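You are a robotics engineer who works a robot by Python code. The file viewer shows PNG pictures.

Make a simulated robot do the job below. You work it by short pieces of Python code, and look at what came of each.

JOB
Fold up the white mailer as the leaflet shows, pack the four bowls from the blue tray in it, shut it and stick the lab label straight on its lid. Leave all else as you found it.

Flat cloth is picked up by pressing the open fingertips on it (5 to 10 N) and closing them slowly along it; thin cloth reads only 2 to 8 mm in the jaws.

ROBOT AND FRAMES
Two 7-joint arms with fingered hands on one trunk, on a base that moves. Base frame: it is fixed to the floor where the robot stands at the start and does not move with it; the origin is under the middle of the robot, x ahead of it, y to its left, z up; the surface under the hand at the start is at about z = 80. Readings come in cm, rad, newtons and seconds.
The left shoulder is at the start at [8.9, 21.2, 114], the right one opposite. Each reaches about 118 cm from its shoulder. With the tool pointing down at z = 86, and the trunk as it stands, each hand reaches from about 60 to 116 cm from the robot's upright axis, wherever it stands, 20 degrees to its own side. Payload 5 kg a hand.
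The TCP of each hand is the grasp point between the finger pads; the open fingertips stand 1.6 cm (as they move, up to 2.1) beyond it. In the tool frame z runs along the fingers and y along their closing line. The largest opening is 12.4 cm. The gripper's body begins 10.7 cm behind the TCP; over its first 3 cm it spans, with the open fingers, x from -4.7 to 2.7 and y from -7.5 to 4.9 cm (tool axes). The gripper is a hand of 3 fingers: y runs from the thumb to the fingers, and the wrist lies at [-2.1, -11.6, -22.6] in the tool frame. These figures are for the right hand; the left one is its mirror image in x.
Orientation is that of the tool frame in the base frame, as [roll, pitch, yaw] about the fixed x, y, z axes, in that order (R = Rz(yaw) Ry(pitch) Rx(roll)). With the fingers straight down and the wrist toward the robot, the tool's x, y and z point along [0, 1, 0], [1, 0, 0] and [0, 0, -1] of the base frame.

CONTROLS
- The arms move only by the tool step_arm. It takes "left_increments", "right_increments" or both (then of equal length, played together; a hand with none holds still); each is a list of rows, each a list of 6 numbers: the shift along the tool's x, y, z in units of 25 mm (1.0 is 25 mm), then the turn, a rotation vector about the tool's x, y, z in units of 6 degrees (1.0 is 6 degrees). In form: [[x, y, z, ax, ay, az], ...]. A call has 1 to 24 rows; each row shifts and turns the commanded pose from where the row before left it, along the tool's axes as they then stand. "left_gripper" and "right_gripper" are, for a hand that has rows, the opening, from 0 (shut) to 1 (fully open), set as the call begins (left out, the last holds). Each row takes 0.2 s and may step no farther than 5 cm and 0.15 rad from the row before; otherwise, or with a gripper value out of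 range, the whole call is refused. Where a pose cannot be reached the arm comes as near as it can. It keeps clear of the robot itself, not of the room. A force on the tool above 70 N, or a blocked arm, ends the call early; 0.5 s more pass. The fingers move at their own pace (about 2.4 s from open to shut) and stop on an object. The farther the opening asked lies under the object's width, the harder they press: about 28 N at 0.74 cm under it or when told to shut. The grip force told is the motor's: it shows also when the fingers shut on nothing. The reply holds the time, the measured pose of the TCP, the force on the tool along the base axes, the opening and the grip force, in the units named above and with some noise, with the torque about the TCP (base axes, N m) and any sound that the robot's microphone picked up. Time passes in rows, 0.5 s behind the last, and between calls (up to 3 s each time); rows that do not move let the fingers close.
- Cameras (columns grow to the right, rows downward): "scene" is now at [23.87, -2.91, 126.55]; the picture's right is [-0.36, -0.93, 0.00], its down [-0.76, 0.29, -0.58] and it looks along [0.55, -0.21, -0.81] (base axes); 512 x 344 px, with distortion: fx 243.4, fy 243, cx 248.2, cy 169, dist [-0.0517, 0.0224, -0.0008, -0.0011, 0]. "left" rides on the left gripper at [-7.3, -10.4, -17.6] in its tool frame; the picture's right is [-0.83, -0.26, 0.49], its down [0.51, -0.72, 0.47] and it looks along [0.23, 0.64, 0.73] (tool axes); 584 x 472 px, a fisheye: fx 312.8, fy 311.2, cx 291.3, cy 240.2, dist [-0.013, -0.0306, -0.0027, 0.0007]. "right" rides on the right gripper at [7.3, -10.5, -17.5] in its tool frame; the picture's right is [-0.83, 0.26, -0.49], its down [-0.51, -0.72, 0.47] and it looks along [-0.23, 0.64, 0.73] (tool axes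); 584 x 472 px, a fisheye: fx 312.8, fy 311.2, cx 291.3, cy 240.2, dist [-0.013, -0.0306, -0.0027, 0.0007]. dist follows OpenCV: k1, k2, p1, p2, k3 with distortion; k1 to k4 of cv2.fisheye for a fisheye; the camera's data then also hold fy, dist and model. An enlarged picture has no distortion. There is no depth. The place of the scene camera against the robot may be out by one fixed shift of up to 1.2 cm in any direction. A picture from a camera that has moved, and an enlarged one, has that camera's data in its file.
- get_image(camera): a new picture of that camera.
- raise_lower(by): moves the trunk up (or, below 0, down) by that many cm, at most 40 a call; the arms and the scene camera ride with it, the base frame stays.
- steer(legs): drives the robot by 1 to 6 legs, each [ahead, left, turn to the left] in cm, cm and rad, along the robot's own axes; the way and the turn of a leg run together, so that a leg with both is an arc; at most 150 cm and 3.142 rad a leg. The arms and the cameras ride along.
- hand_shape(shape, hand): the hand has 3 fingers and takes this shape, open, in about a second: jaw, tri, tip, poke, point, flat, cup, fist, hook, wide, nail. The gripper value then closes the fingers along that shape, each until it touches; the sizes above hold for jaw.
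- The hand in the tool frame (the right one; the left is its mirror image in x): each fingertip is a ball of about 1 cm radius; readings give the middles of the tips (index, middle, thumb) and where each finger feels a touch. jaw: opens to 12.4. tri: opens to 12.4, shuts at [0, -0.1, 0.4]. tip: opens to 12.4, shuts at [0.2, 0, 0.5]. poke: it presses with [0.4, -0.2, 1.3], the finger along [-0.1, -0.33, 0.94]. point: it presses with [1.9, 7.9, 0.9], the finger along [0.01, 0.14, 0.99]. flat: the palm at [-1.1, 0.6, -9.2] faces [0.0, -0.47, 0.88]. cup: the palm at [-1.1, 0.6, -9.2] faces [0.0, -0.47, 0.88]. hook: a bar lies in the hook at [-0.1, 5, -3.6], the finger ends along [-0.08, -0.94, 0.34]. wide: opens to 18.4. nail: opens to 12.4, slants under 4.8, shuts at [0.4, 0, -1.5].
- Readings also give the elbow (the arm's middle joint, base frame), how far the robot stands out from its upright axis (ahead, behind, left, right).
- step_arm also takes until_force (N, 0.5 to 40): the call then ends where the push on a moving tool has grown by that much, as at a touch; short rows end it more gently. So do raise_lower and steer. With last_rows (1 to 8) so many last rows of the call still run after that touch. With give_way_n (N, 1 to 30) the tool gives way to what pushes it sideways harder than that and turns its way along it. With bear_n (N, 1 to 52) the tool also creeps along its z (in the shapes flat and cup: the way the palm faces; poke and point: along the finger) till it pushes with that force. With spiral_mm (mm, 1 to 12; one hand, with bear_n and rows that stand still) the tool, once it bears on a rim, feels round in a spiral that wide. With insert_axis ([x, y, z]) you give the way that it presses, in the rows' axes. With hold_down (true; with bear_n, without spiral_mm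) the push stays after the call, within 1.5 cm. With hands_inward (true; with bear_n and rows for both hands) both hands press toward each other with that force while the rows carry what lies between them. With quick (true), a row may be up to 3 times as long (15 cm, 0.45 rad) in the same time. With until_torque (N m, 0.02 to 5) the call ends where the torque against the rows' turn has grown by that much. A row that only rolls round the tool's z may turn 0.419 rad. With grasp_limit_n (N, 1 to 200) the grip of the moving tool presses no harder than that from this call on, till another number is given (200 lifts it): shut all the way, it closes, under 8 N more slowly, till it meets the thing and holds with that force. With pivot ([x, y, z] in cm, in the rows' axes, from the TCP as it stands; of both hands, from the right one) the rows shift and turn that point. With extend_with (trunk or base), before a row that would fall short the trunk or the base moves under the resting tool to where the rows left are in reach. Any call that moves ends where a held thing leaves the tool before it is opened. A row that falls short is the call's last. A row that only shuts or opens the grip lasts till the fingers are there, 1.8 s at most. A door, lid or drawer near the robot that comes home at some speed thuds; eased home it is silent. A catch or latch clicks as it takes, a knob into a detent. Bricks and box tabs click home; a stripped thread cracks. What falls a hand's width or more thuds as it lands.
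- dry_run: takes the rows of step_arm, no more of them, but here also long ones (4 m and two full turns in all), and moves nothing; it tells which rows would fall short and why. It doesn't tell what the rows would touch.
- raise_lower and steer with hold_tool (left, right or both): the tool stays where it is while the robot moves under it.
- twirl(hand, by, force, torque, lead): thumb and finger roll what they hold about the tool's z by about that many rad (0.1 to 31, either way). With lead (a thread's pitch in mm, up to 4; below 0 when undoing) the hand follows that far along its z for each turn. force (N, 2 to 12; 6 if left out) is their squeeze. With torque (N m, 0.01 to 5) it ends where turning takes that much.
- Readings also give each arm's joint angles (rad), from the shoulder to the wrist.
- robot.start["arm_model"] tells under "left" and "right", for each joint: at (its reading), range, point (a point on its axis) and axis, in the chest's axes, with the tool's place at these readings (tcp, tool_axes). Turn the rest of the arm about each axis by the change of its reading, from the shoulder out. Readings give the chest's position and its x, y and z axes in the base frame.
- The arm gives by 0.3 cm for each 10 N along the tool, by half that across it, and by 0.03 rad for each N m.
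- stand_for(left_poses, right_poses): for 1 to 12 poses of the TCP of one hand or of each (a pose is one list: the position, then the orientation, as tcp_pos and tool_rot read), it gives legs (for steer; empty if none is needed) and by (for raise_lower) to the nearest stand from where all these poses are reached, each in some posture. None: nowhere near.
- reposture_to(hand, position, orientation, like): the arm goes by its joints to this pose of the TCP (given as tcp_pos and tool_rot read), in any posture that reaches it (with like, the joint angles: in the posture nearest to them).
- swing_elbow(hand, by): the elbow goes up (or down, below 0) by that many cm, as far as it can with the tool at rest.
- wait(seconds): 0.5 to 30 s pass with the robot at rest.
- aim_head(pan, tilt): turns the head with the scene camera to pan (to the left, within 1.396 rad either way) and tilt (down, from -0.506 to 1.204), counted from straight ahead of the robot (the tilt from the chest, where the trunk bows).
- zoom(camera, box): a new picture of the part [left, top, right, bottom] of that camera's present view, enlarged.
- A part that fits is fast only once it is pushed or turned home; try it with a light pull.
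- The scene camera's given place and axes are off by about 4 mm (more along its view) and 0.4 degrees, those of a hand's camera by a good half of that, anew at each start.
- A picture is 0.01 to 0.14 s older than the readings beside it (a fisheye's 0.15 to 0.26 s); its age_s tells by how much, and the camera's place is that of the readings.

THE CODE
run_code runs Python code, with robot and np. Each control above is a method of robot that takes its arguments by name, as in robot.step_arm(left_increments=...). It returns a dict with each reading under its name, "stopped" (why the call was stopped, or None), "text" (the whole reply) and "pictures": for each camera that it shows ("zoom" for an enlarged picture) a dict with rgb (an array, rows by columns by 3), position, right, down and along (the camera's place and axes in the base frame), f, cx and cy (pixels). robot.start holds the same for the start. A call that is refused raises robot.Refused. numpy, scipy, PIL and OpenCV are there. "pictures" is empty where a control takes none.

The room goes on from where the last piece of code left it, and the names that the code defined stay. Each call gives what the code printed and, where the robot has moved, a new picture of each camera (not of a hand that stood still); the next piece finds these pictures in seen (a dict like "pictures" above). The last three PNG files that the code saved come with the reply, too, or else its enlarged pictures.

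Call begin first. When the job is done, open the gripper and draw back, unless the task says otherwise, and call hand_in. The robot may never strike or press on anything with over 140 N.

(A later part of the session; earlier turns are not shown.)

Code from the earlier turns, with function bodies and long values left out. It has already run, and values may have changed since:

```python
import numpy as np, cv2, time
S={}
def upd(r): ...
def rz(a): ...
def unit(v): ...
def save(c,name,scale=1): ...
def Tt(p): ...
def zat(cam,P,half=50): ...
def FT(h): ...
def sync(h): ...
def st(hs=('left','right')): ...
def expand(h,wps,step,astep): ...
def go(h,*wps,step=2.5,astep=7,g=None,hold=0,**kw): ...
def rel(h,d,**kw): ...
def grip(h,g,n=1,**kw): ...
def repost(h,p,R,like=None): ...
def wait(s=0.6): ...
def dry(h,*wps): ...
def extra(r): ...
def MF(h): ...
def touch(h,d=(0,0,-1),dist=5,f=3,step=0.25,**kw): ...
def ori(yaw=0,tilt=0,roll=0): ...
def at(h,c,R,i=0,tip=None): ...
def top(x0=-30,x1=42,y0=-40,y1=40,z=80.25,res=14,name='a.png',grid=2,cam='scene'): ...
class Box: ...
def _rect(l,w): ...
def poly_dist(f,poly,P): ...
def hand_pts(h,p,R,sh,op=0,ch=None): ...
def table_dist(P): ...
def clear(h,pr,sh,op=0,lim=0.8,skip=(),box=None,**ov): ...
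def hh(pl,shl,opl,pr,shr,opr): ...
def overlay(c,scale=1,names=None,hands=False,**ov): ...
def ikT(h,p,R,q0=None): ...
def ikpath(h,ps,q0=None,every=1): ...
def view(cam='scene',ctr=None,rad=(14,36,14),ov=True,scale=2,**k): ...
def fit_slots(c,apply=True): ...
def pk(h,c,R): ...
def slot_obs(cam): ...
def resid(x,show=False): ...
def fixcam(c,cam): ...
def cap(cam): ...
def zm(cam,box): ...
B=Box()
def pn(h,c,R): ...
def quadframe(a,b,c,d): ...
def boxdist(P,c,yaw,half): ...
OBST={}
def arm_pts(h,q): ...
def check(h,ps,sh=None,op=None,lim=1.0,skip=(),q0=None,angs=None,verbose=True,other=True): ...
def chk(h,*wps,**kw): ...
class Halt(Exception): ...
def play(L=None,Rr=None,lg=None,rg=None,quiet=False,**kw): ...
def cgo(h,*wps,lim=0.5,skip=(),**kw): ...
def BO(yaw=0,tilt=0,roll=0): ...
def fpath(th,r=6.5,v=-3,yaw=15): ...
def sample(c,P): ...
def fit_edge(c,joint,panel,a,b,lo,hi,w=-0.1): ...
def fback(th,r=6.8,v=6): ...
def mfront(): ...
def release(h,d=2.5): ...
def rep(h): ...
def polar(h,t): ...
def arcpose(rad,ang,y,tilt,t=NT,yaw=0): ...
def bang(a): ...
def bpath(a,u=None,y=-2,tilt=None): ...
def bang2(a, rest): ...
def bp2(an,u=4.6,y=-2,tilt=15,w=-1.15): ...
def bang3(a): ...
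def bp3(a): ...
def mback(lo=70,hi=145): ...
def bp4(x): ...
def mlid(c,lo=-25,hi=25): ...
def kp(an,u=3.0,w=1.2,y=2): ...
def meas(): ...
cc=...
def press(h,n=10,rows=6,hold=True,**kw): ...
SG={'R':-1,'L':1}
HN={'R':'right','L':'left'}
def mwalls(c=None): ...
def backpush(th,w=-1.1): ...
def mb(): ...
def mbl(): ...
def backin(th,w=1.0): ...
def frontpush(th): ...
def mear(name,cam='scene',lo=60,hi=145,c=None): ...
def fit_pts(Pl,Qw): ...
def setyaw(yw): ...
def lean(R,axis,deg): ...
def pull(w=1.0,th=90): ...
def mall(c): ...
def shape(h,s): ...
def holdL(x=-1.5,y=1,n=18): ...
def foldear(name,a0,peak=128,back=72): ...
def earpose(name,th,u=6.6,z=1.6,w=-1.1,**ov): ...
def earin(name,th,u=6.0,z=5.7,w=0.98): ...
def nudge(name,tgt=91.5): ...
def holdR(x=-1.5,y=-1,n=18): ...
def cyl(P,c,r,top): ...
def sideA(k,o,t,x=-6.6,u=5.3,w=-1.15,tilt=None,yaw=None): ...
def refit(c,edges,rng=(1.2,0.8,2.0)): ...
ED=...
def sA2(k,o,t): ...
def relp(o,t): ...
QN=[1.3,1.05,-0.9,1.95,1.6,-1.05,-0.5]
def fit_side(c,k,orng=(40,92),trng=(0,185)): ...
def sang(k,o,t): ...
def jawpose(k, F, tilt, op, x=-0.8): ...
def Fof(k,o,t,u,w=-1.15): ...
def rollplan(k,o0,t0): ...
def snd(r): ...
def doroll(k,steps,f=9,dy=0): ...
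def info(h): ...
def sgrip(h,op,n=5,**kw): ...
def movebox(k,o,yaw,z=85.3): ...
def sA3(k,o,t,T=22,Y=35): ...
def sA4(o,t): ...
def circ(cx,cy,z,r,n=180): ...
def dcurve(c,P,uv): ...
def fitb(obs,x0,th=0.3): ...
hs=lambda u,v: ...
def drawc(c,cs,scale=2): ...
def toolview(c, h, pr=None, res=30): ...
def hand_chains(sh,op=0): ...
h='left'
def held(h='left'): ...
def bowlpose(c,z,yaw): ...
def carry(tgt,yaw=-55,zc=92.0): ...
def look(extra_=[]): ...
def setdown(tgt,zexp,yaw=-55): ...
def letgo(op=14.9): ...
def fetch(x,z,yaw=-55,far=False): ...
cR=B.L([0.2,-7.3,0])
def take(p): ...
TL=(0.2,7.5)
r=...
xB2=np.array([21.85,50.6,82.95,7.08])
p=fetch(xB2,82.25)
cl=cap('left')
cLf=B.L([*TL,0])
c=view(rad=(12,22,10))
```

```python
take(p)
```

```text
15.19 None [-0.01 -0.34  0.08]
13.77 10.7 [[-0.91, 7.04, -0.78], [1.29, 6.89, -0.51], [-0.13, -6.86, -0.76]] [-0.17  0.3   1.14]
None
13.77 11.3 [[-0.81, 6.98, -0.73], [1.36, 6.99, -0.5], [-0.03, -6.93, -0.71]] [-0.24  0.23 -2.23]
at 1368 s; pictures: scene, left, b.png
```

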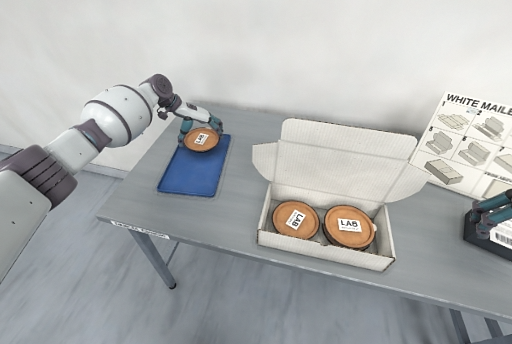

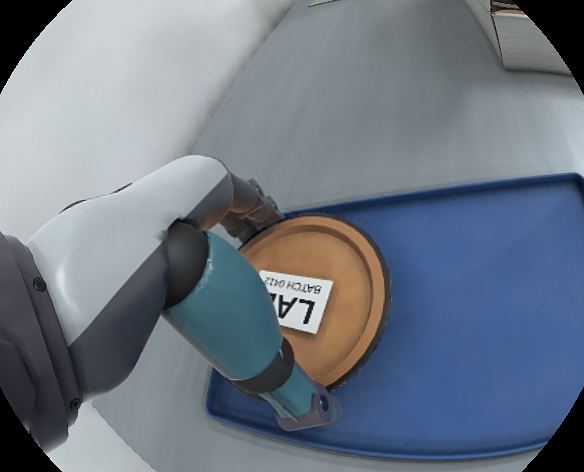

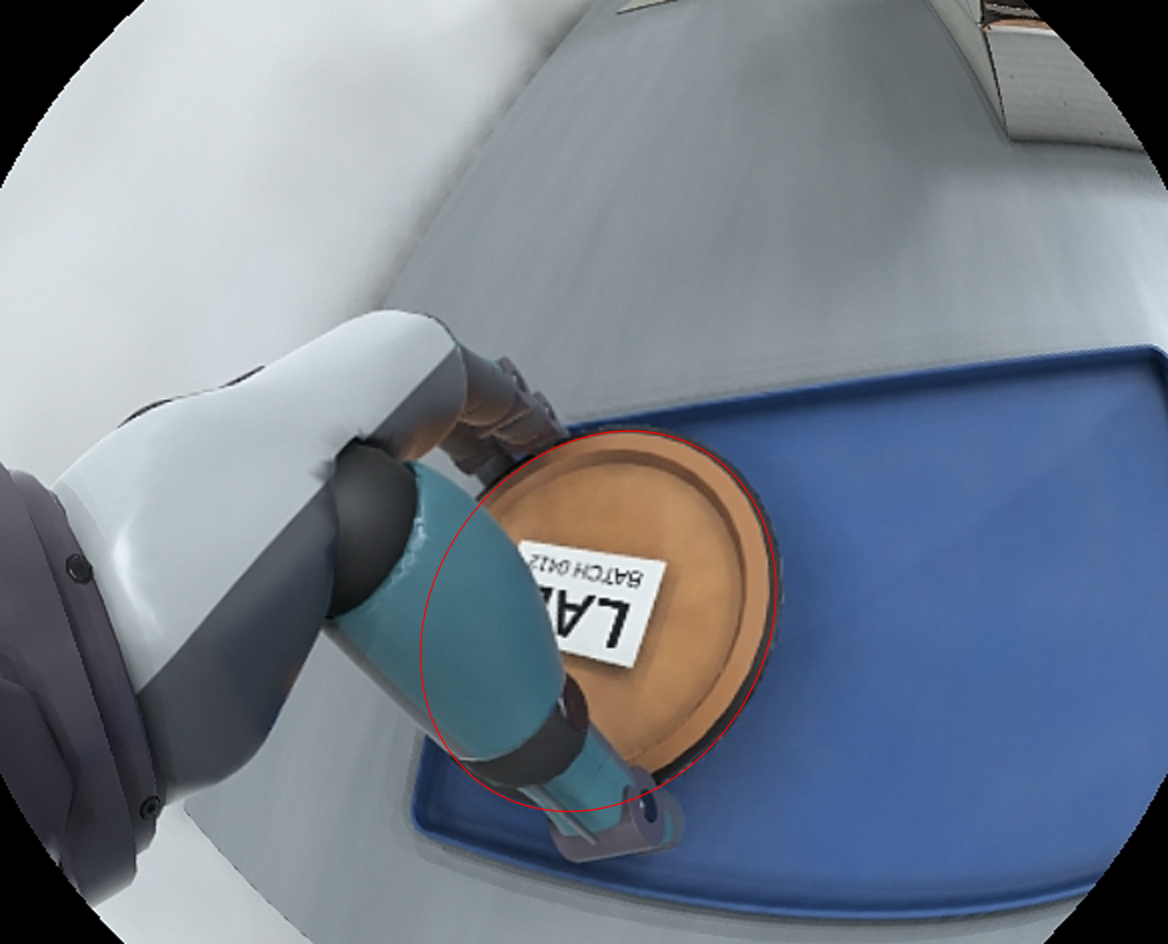

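```python
TL2=(0.3,7.5)
carry(TL2,yaw=-53)
for z in (88,86.8):
    r=go(h,bowlpose(B.L([*TL2,0]),z,-53),step=0.5,until_force=2.5,hold=2,quiet=True); print(z,r['stopped'],MF(h))
    if r['stopped']: raise Halt('touch')
z=setdown(TL2,84.8,yaw=-53)
look([(circ(cR[0],cR[1],85.4,7.08),(0,255,0))])
```

```text
{}
None 13.66 11.3 [[-0.75, 6.98, -0.63], [1.19, 6.91, -0.61], [0.02, -6.85, -0.64]] [ 0.24 -0.18 -2.47]
88 None [-0.42 -0.2  -2.58]
86.8 None [ 0.01  0.52 -1.81]
85.25 [-0.06 -0.04 -2.1 ] 13.73
85.10 [ 0.33  0.23 -2.22] 13.73
84.95 [ 0.21  0.36 -1.67] 13.74
84.80 [ 0.08  0.2  -0.01] 13.74
at 1386 s; pictures: scene, left, a.png, b.png
```

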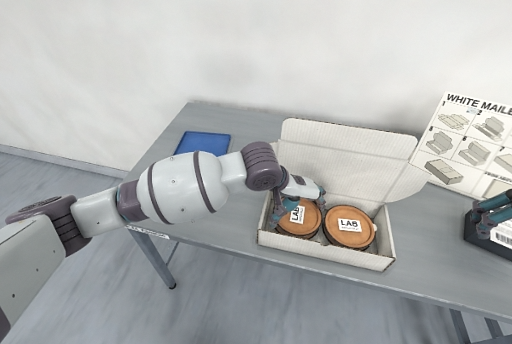

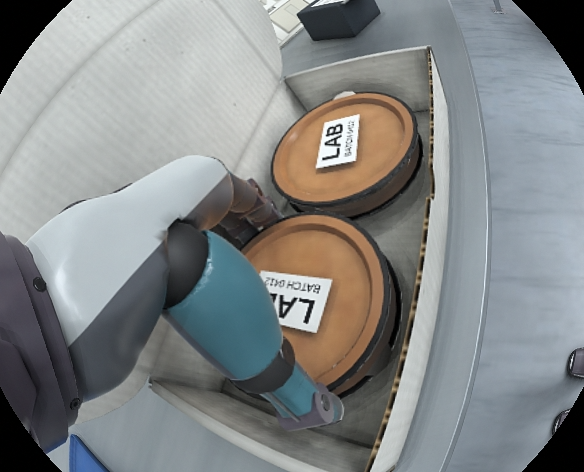

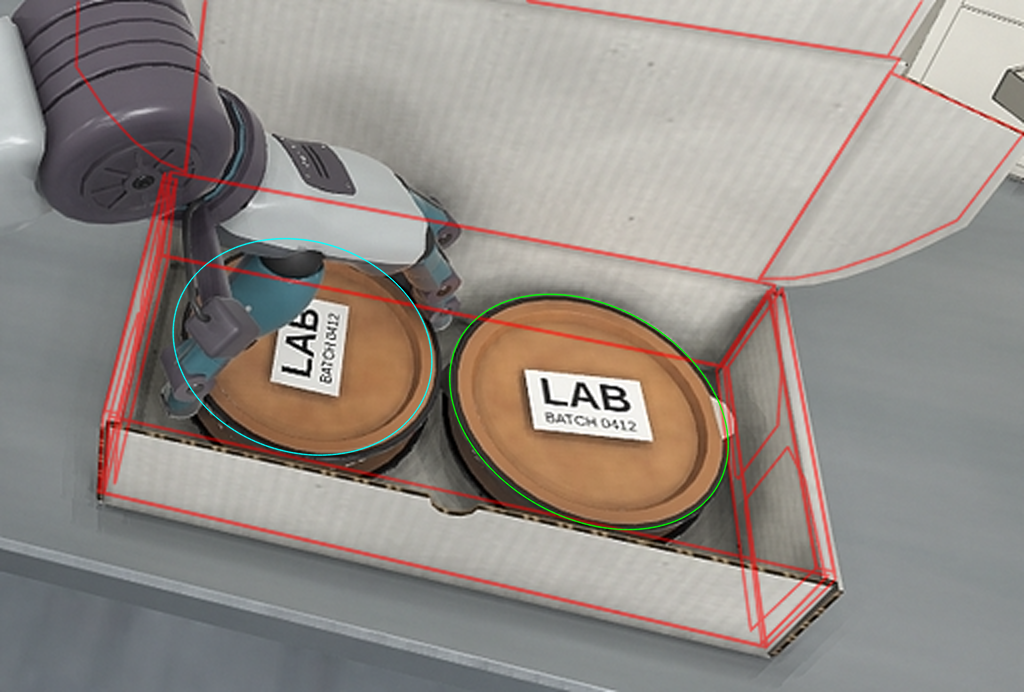

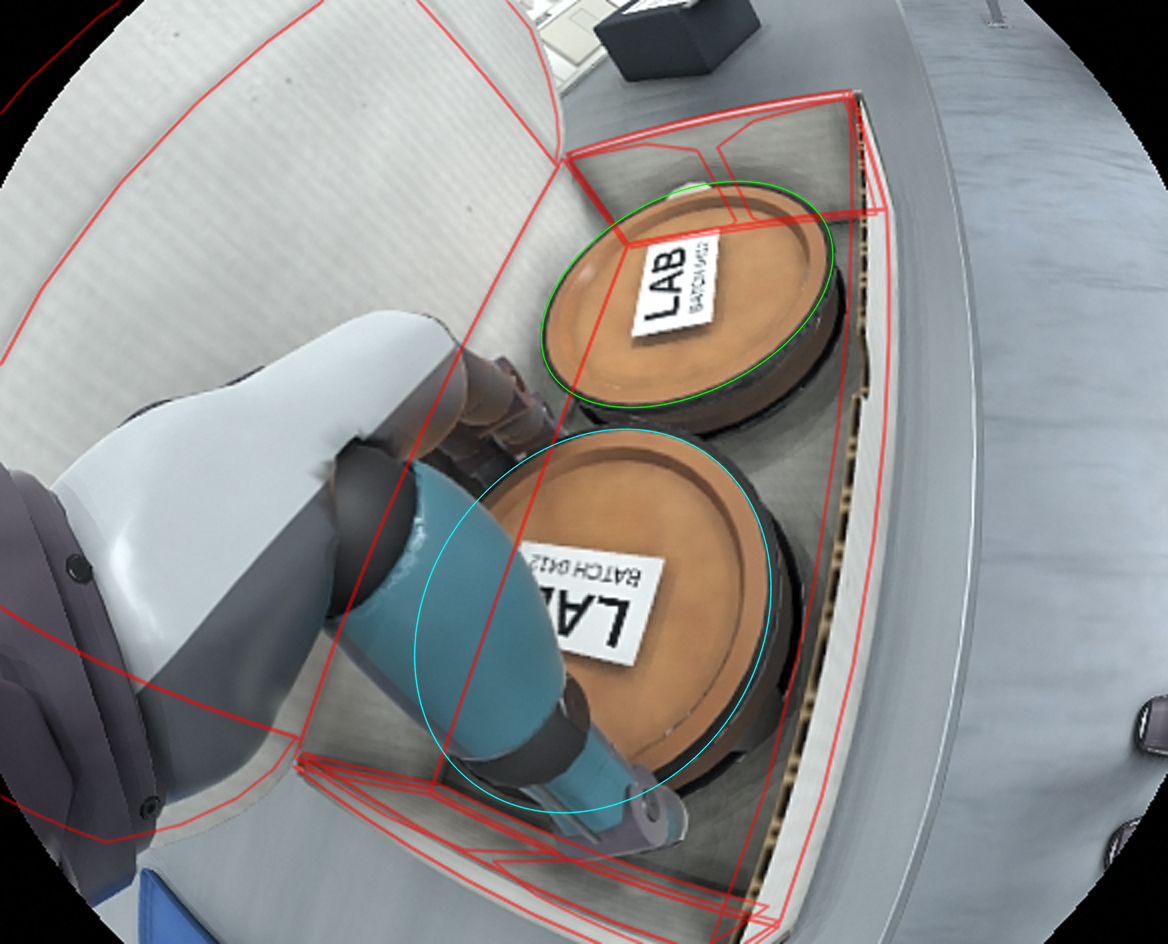

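```python
letgo(14.7)
cgo(h,bowlpose(B.L([-2.5,7.5,0]),95,-53),(np.array([0,46,102.]),ori(-60,0)),quiet=True)
grip(h,0.67,n=2,quiet=True,grasp_limit_n=200); shape(h,'jaw')
r=upd(robot.steer(legs=[[-12,-9,0]])); extra(r); sync('left'); sync('right'); st(); print(S['robot x, y, heading'])
r=upd(robot.aim_head(pan=0.0,tilt=0.8))
c=view(); cc=dict(c); cc['rgb']=overlay(c,1); save(drawc(cc,[(circ(cR[0],cR[1],85.45,7.08),(0,255,0)),(circ(cLf[0],cLf[1],85.45,7.08),(0,255,0))]),'a.png')
c=zat('scene',B.L([0,0,84]),62); save(c,'b.png',2)
```

```text
open 14.67 [None, [2.37, 9.69, -2.1], None] [-0.29  0.05  0.07]
None None
Traceback (most recent call last):
  File "code141", line 2, in <module>
    cgo(h,bowlpose(B.L([-2.5,7.5,0]),95,-53),(np.array([0,46,102.]),ori(-60,0)),quiet=True)
    ~~~^^^^^^^^^^^^^^^^^^^^^^^^^^^^^^^^^^^^^^^^^^^^^^^^^^^^^^^^^^^^^^^^^^^^^^^^^^^^^^^^^^^^
Halt: clearance {'middle-dustL': (-0.2, 10, '13/16')}
at 1391 s; pictures: scene, left
```

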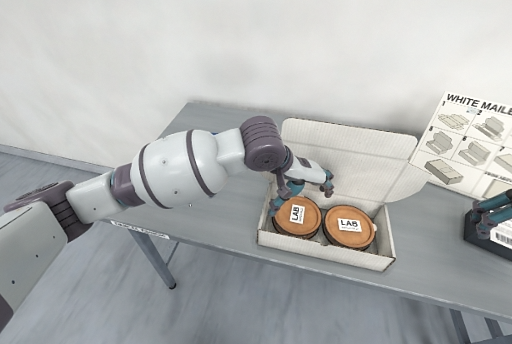

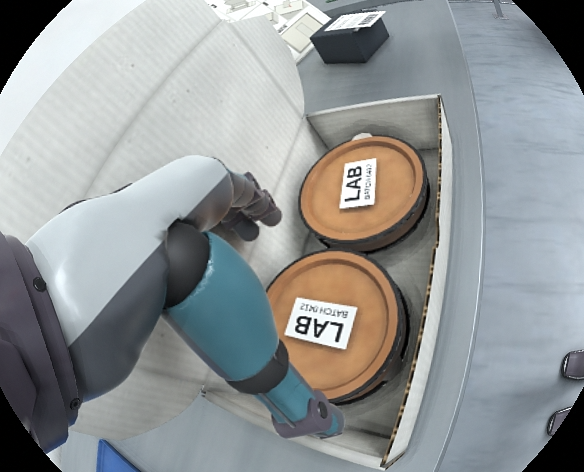

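```python
cgo(h,bowlpose(B.L([-2.5,7.5,0]),95,-53),bowlpose(B.L([-2.5,36,0]),98,-60),(np.array([0,46,102.]),ori(-60,0)),quiet=True)
grip(h,0.67,n=2,quiet=True,grasp_limit_n=200); shape(h,'jaw')
r=upd(robot.steer(legs=[[-12,-9,0]])); extra(r); sync('left'); sync('right'); st(); print(S['robot x, y, heading'])
r=upd(robot.aim_head(pan=0.0,tilt=0.8))
c=view(); cc=dict(c); cc['rgb']=overlay(c,1); save(drawc(cc,[(circ(cR[0],cR[1],85.45,7.08),(0,255,0)),(circ(cLf[0],cLf[1],85.45,7.08),(0,255,0))]),'a.png')
c=zat('scene',B.L([0,0,84]),62); save(c,'b.png',2)
```

```text
L p [-12.01  36.79 101.8 ] F [-0.35  0.08 -0.2 ] op 11.69 g 0.1 dcmd [0. 0. 0.] 0.0deg mar 0.67 el [-55.  67. 117.]
R p [-22.96 -39.31  99.97] F [-0.08 -0.35  0.3 ] op 3.97 g 0.1 dcmd [0. 0. 0.] 0.0deg mar 0.61 el [-66. -65. 123.]
[-12.74, 32.11, -0.369]
at 1402 s; pictures: scene, right, left, a.png, b.png
```

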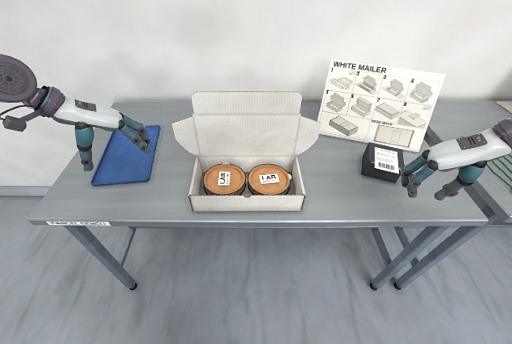

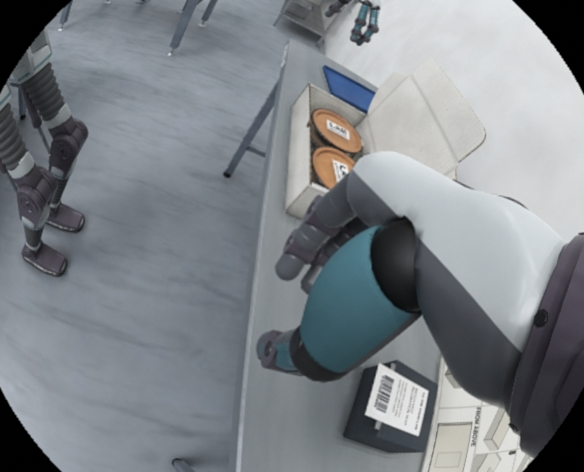

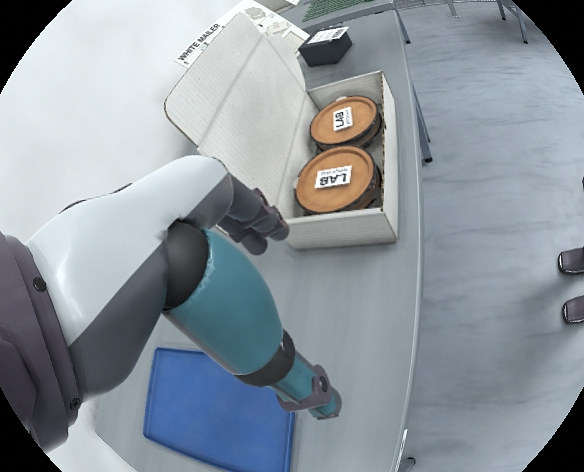

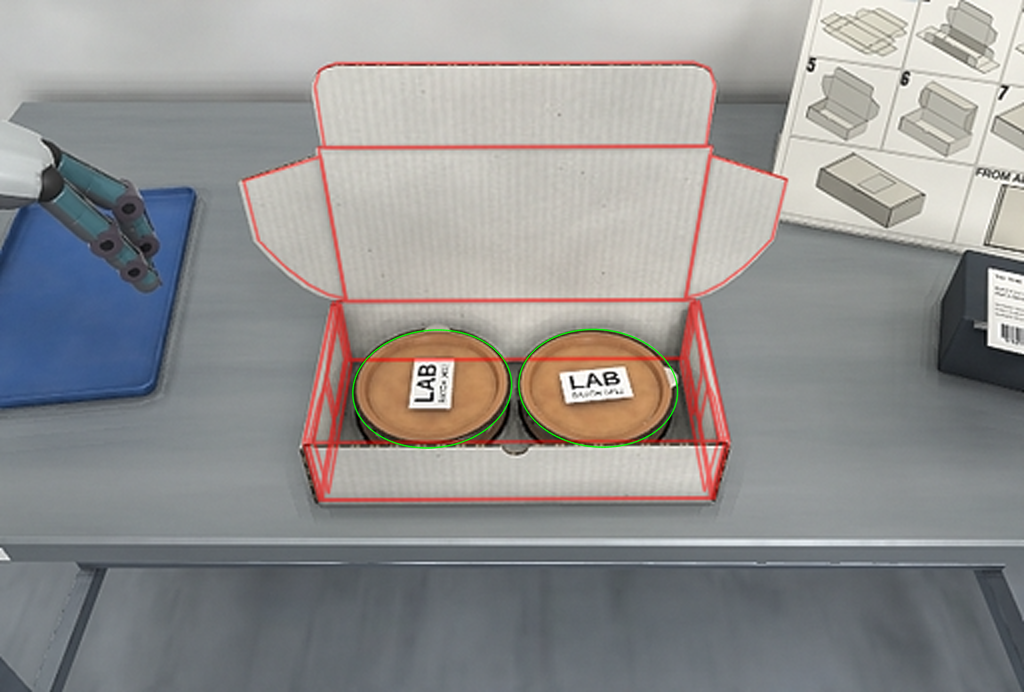

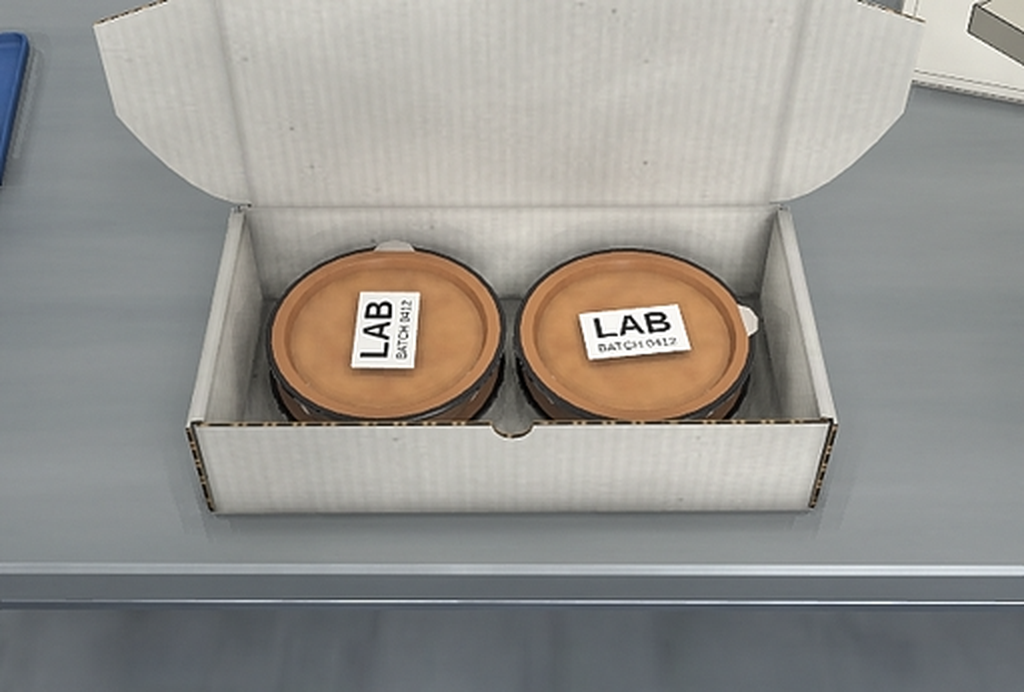

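```python
def bowld(P):
    d=[]
    for c in (cR,cLf):
        rr=np.linalg.norm(P[:,:2]-c[:2],axis=1)-7.1; dz=P[:,2]-85.5
        d.append(np.where((rr>0)&(dz>0),np.hypot(rr,dz),np.maximum(rr,dz)))
    return np.minimum(*d)+1.5
OBST['bowls']=bowld
OBST['tray']=lambda P: boxdist(P,[14,49.5,80.5],7,[17,10,1])+1.0
def tuckgrip(h,y,u=3.8,tilt=None,**ov):
    a=dict(B.a); a.update(ov)
    if tilt is None: tilt=a['back']-90+a['lid']+a['tuck']+8
    R=BO(0,tilt); c=B.pt('tuck',u,-y,0,**ov)
    return (c-R@np.array([0,0,0.4]),R)
print(B.pt('tuck',3.8,-5,0),B.pt('dustL',5.6,-10.5,-1.1),B.pt('dustR',5.6,10.5,-1.1))
def dustpose(k,th,u=5.6,v=10.8,w=-1.1):
    g=SG[k]; f=B.frames(**{'dust'+k:th})['dust'+k]; c=f[0]+u*f[1]-g*v*f[2]+w*f[3]
    R=BO(-g*np.interp(th,[0,60,130],[88,75,65]),0); n=unit(f[3]*[1,1,0])
    R=lean(R,np.cross([0,0,-1],n),np.interp(th,[0,60,130],[12,15,18]))
    return pn(HN[k],c,R)
pR=tuckgrip('right',-3)
print(chk('right',(np.array([-18,-28,116]),ori(30,8)),(pR[0]+[0,0,8],pR[1]),pR,op=4.0,lim=1.0)[1])
ths=list(range(-15,131,5))
q=ikT('left',*dustpose('L',-15),np.array(QN))[0]
check('left',[dustpose('L',t) for t in ths],sh='point',op=0,q0=q,angs=[{'dustL':max(t,0)} for t in ths],lim=1.0)
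print([hh(dustpose('L',t),'point',0,pR,'jaw',0.3) for t in (90,130)])
```

```text
[  4.21  -1.75 108.19] [ 5.08 24.8  98.41] [  5.08 -18.3   98.41]
right n 30 minmargin 0.30 q [ 1.57  0.36 -1.05  1.69  0.54 -1.59  1.01] {}
{}
left n 30 minmargin 0.31 q [ 1.23  0.95 -0.85  1.69  1.71 -0.88 -0.76] {'index-dustL': (0.0, 3, '16/16')}
[(14.9, 'index', 'thumb'), (11.6, 'index', 'thumb')]
at 1402 s; pictures: none, as the robot has not moved
```

```python
cgo('right',(np.array([-18,-28,116]),ori(30,8)),(pR[0]+[0,0,8],pR[1]),quiet=True)
r=go('right',pR,step=1.0,until_force=3,quiet=True); print(r['stopped'])
sgrip('right',0.0,n=7,grasp_limit_n=20)
shape('left','flat'); shape('left','point')
p0=dustpose('L',-18)
cgo('left',(p0[0]+[0,6,7],p0[1]),(p0[0]+[0,0,5],p0[1]),p0,quiet=True,lim=0.4)
st()
c=view(ctr=B.L([5,0,95]),rad=(12,32,16)); save(overlay(c,2,hands=True),'a.png')
```

```text
None
op 0.00 g 19.6 F [-0.07 -0.02 -0.08] tips [[3.93, 108.53], [1.56, 108.36], [2.98, 108.4]] [True, True, True]
   >> right_touch: [[0.88, 0.1, 0.37], [-1.54, 0.01, 0.31], [-0.03, -0.22, 0.44]]
   >> right_touch: [[0.86, -0.01, 0.27], [-1.62, 0.09, 0.49], [-0.03, -0.22, 0.42]]
L p [ 8.39 32.09 98.8 ] F [-0.25 -0.2   0.3 ] op 0.0 g 0.2 dcmd [-0.01  0.06 -0.05] 0.1deg mar 0.27 el [-30.  43. 119.]
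R p [  4.16   6.33 108.72] F [0.25 0.2  0.3 ] op 0.0 g 20.1 dcmd [ 0.   -0.08 -0.13] 0.3deg mar 0.41 el [-30. -32. 113.]
at 1424 s; pictures: scene, right, left, a.png
```

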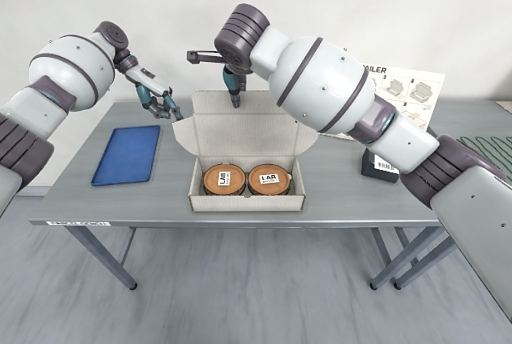

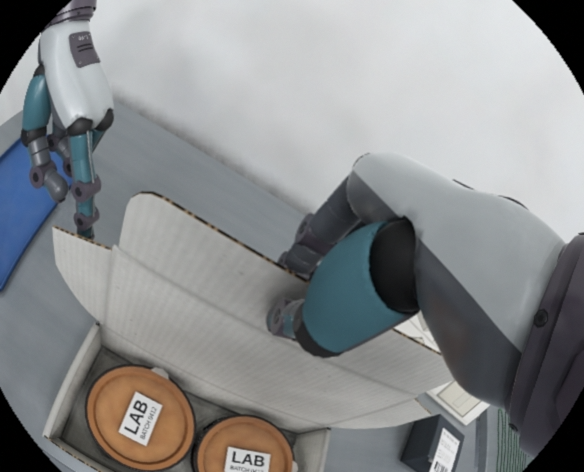

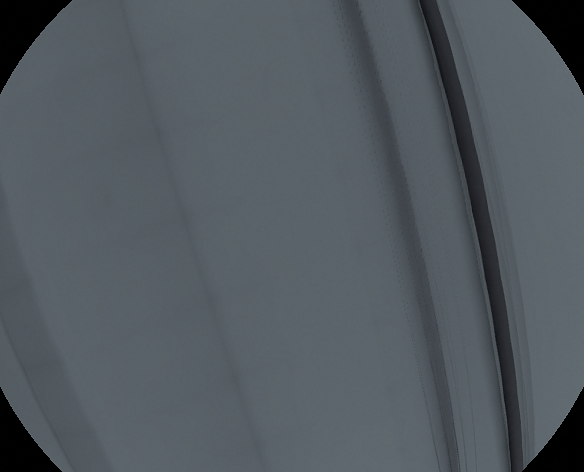

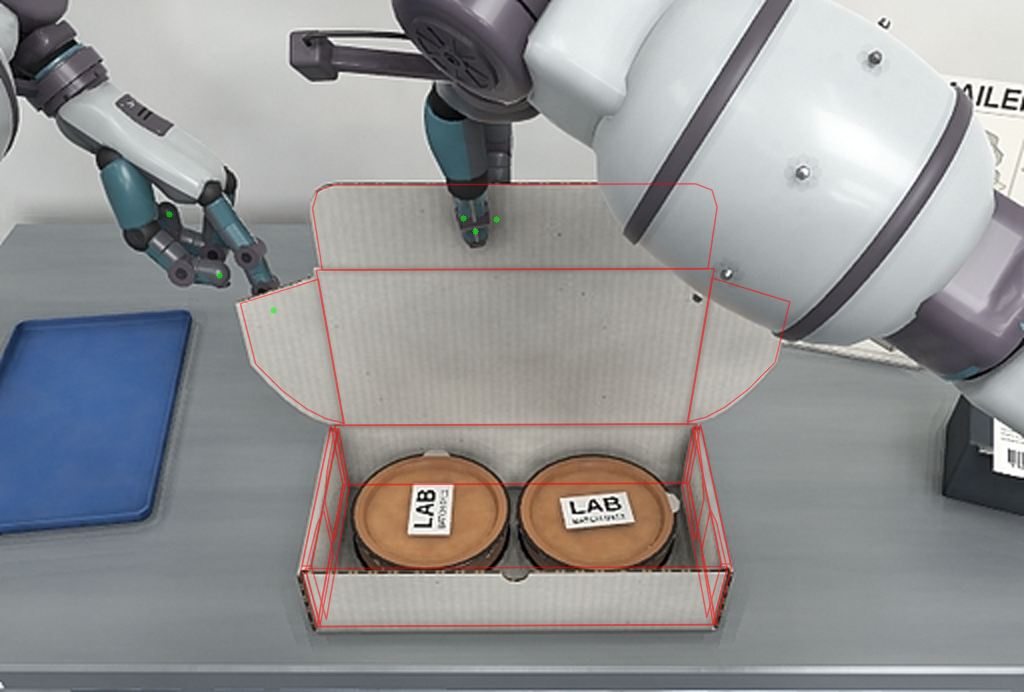

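```python
print(S['left_joint angles'])
def folddust(k,top,start=-10,f=6):
    h=HN[k]
    for t in list(np.arange(start,top,10))+[top]:
        r=go(h,dustpose(k,t),step=0.6,astep=4,until_force=f,quiet=True); snd(r)
        print(t,rz(-B.yaw)@FT(h),(S.get(h+'_touch') or [None])[0],r['stopped'], rz(-B.yaw)@FT('left' if h=='right' else 'right'))
        if r['stopped']: return False
    B.a['dust'+k]=top
    return True
ok=folddust('L',90)
c=view(ctr=B.L([5,0,95]),rad=(12,32,16)); save(overlay(c,2,hands=True),'a.png'); save(overlay(cap('right'),2),'b.png')
```

```text
[1.672, 0.478, -0.932, 0.677, 1.623, -1.74, -1.292]
-10 [-0.29  1.07  0.1 ] None None [-0.34 -1.09  0.1 ]
0 [-0.75  0.58  0.  ] None None [-0.66  0.93 -0.5 ]
10 [ 0.56  0.21 -0.8 ] [-2.75, 7.81, 0.24] None [-0.34 -0.23  0.  ]
20 [1.59 0.59 0.6 ] [-2.63, 8.09, 0.52] None [-1.27  0.27  0.3 ]
30 [ 1.8   0.88 -0.4 ] [-2.5, 8.39, 0.77] None [-1.1 -0.2  0.6]
40 [ 2.24  0.3  -0.3 ] [-2.53, 8.51, 0.67] None [-3.16  0.75 -0.4 ]
50 [ 2.08  2.16 -0.1 ] [-2.58, 8.39, 0.79] None [-1.3   0.05  0.2 ]
60 [ 2.12  1.75 -2.  ] [-2.54, 8.45, 0.78] None [-1.32  0.68 -0.9 ]
70 [ 1.08  2.54 -0.4 ] [-2.52, 8.55, 0.66] None [-0.12  0.6   0.  ]
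80 [1.8  2.05 0.  ] [-2.5, 8.41, 0.81] None [-0.99  0.38 -0.4 ]
90 [ 0.41  1.75 -0.1 ] [-2.44, 8.61, 0.7] None [-1.21  1.26  0.5 ]
at 1435 s; pictures: scene, left, a.png, b.png
```

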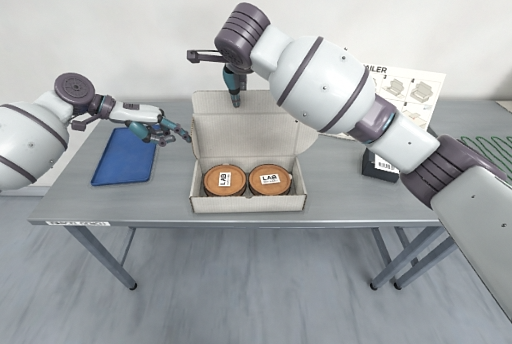

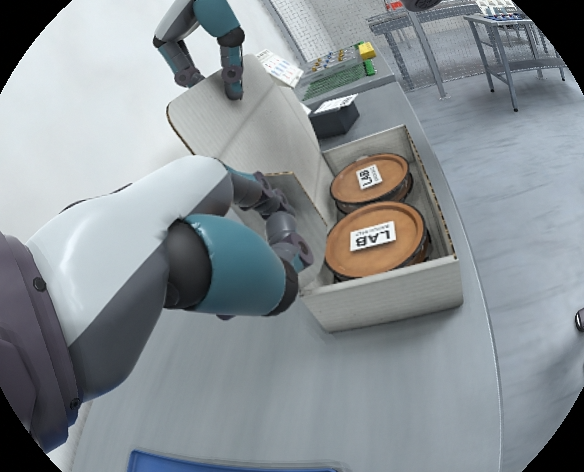

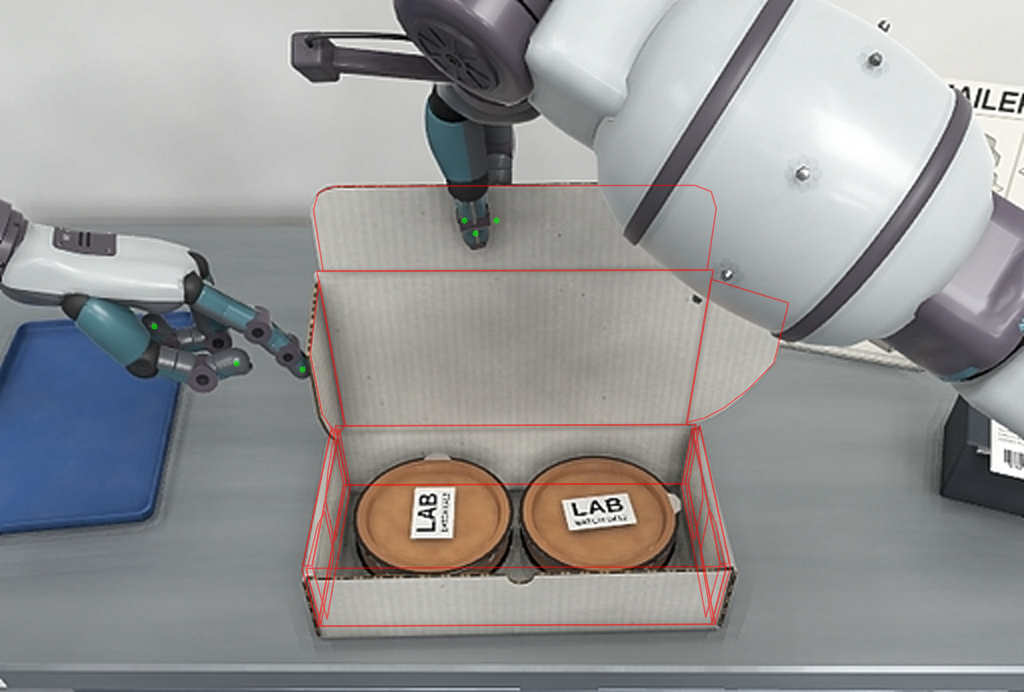

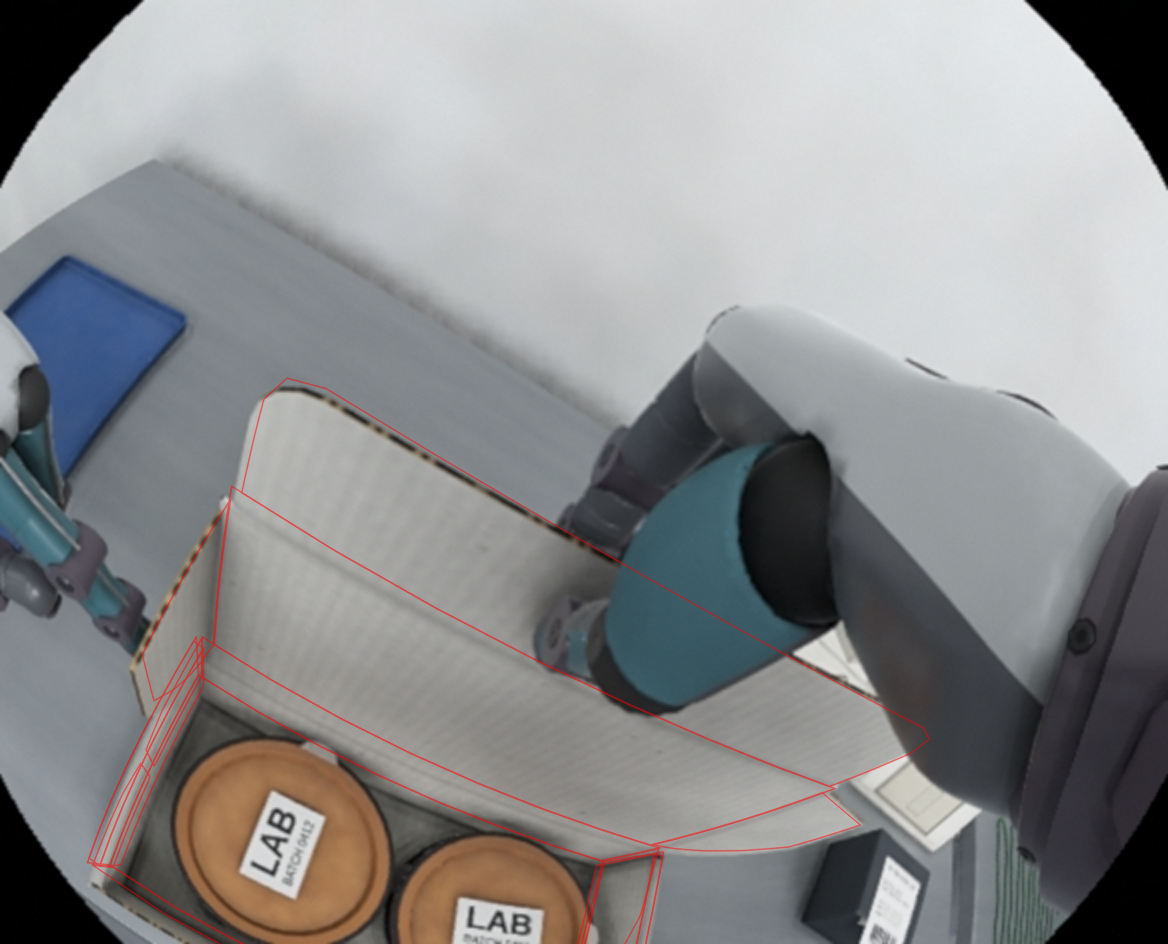

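```python
print(ED)
print(B.loc(B.pt('outL',4,8.42)),B.loc(B.pt('outR',4,-8.42)))
ED2=[('front',(7.85,-15.5),(7.85,-2),40),('front',(7.85,2),(7.85,15.5),40),('outL',(1,8.42),(7.3,8.42),25),('outR',(1,-8.42),(7.3,-8.42),25)]
c=zat('scene',B.L([-3,0,85]),68); refit(c,ED2)
ok=folddust('L',124,start=98)
for t in (112,100,90,78,68): go('left',dustpose('L',t),step=0.6,astep=4,quiet=True)
def mdust(k,cam='scene',lo=50,hi=135):
    g=SG[k]; c=zat(cam,B.pt('dust'+k,3,-g*12,**{'dust'+k:90}),30 if cam=='scene' else 110)
    m=fit_edge(c,'dust'+k,'dust'+k,(1.0,-g*15.3),(6.6,-g*13.4),lo,hi); return m,c
m,c1=mdust('L'); print(m); B.a['dustL']=m[0]
m2,c2=mdust('L','right'); print(m2)
save(overlay(c1,2),'a.png'); save(overlay(c2,2),'b.png')
```

```text
[('front', (7.85, -16), (7.85, -2), 40), ('front', (7.85, 2), (7.85, 16), 40), ('earFR', (0.5, -7.55), (5.4, -7.1), 20), ('outL', (0.5, 8.42), (7.5, 8.42), 20)]
[-8.42 17.15 84.2 ] [ -8.42 -17.15  84.2 ]
refit [-44.4   -0.4   -0.2    0.75] [-5.4   3.05 80.2 ] 0.75
98 [ 0.29  1.27 -0.4 ] [-2.64, 8.62, 0.71] None [-1.04 -0.05 -0.5 ]
108 [-0.08  2.31 -0.4 ] [-1.3, 8.49, 0.77] None [-0.93 -0.97  0.7 ]
118 [-0.54  1.51 -1.5 ] [-1.38, 8.63, 0.71] None [-0.68 -0.77  0.2 ]
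124 [-0.61  3.5  -0.2 ] [-1.32, 8.61, 0.77] None [-0.52 -0.93  0.1 ]
(83.75, -47.8)
(85.75, -27.6)
at 1444 s; pictures: scene, left, a.png, b.png
```

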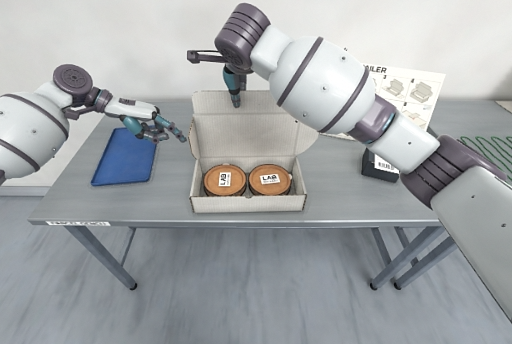

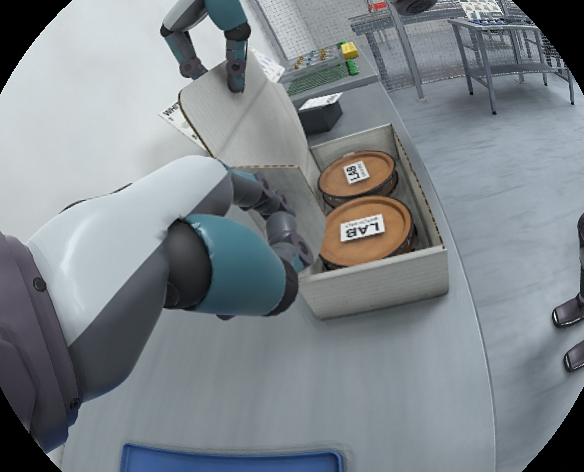

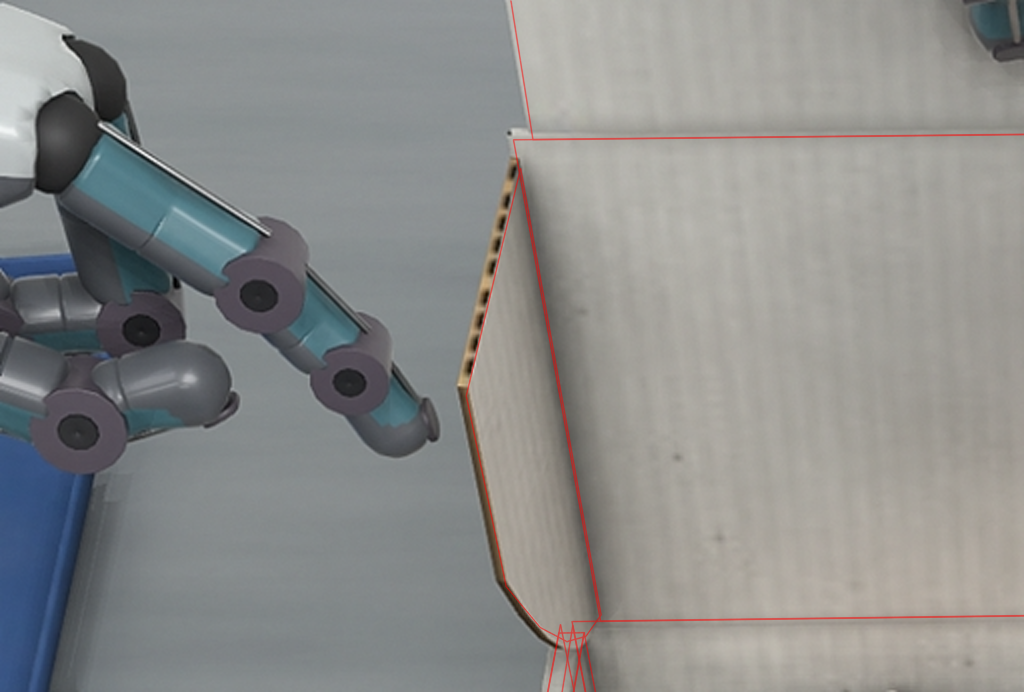

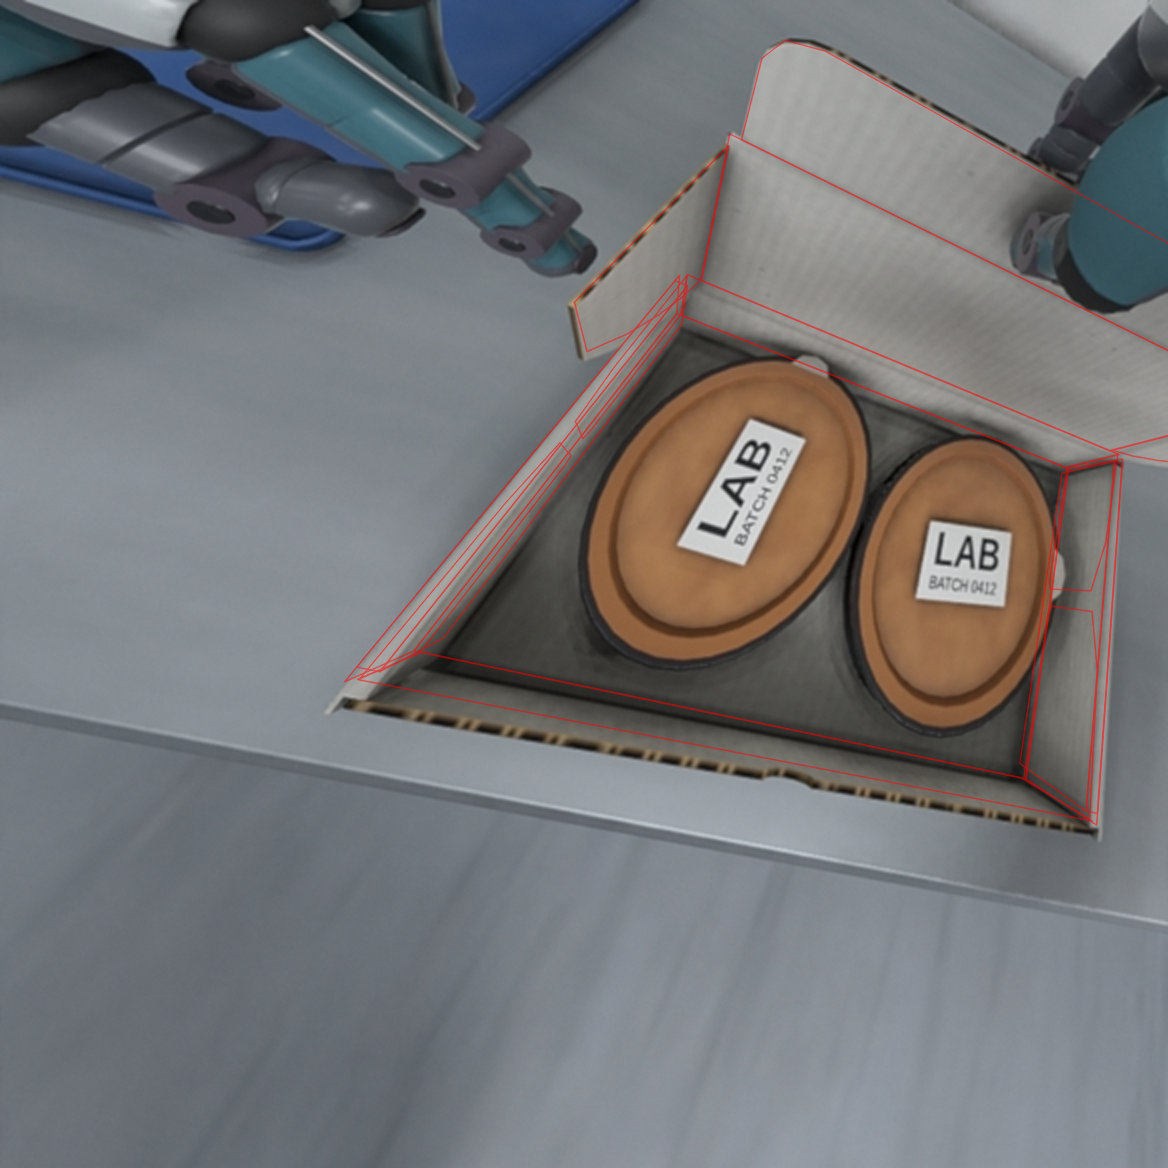

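```python
ok=folddust('L',131,start=85)
for t in (118,104,90,78,68): go('left',dustpose('L',t),step=0.6,astep=4,quiet=True)
c=zat('scene',B.L([-3,0,85]),68); refit(c,ED2)
m,c1=mdust('L'); print(m); B.a['dustL']=m[0]
save(overlay(c1,2),'a.png'); save(overlay(c,2),'b.png')
```

```text
85 [ 0.65 -0.62  1.8 ] None None [ 0.42 -2.08 -0.2 ]
95 [-0.06 -0.13 -0.5 ] [-2.56, 8.54, 0.82] None [-0.09 -1.84  0.3 ]
105 [-0.48  0.46  0.5 ] [-2.2, 8.49, 0.81] None [-0.57 -1.69 -0.4 ]
115 [-0.01  2.12  1.2 ] [-1.38, 8.64, 0.81] None [-0.7  -1.31  0.9 ]
125 [-1.62  1.86 -0.6 ] [-1.43, 8.5, 0.77] None [ 0.49 -2.27 -0.4 ]
131 [-1.3   3.04  0.5 ] [-1.43, 8.59, 0.83] None [ 0.24 -2.46  0.6 ]
refit [-45.11   0.    -0.     0.  ] [-5.4   3.05 80.2 ] 0.75
(94.0, -41.2)
at 1454 s; pictures: scene, left, a.png, b.png
```

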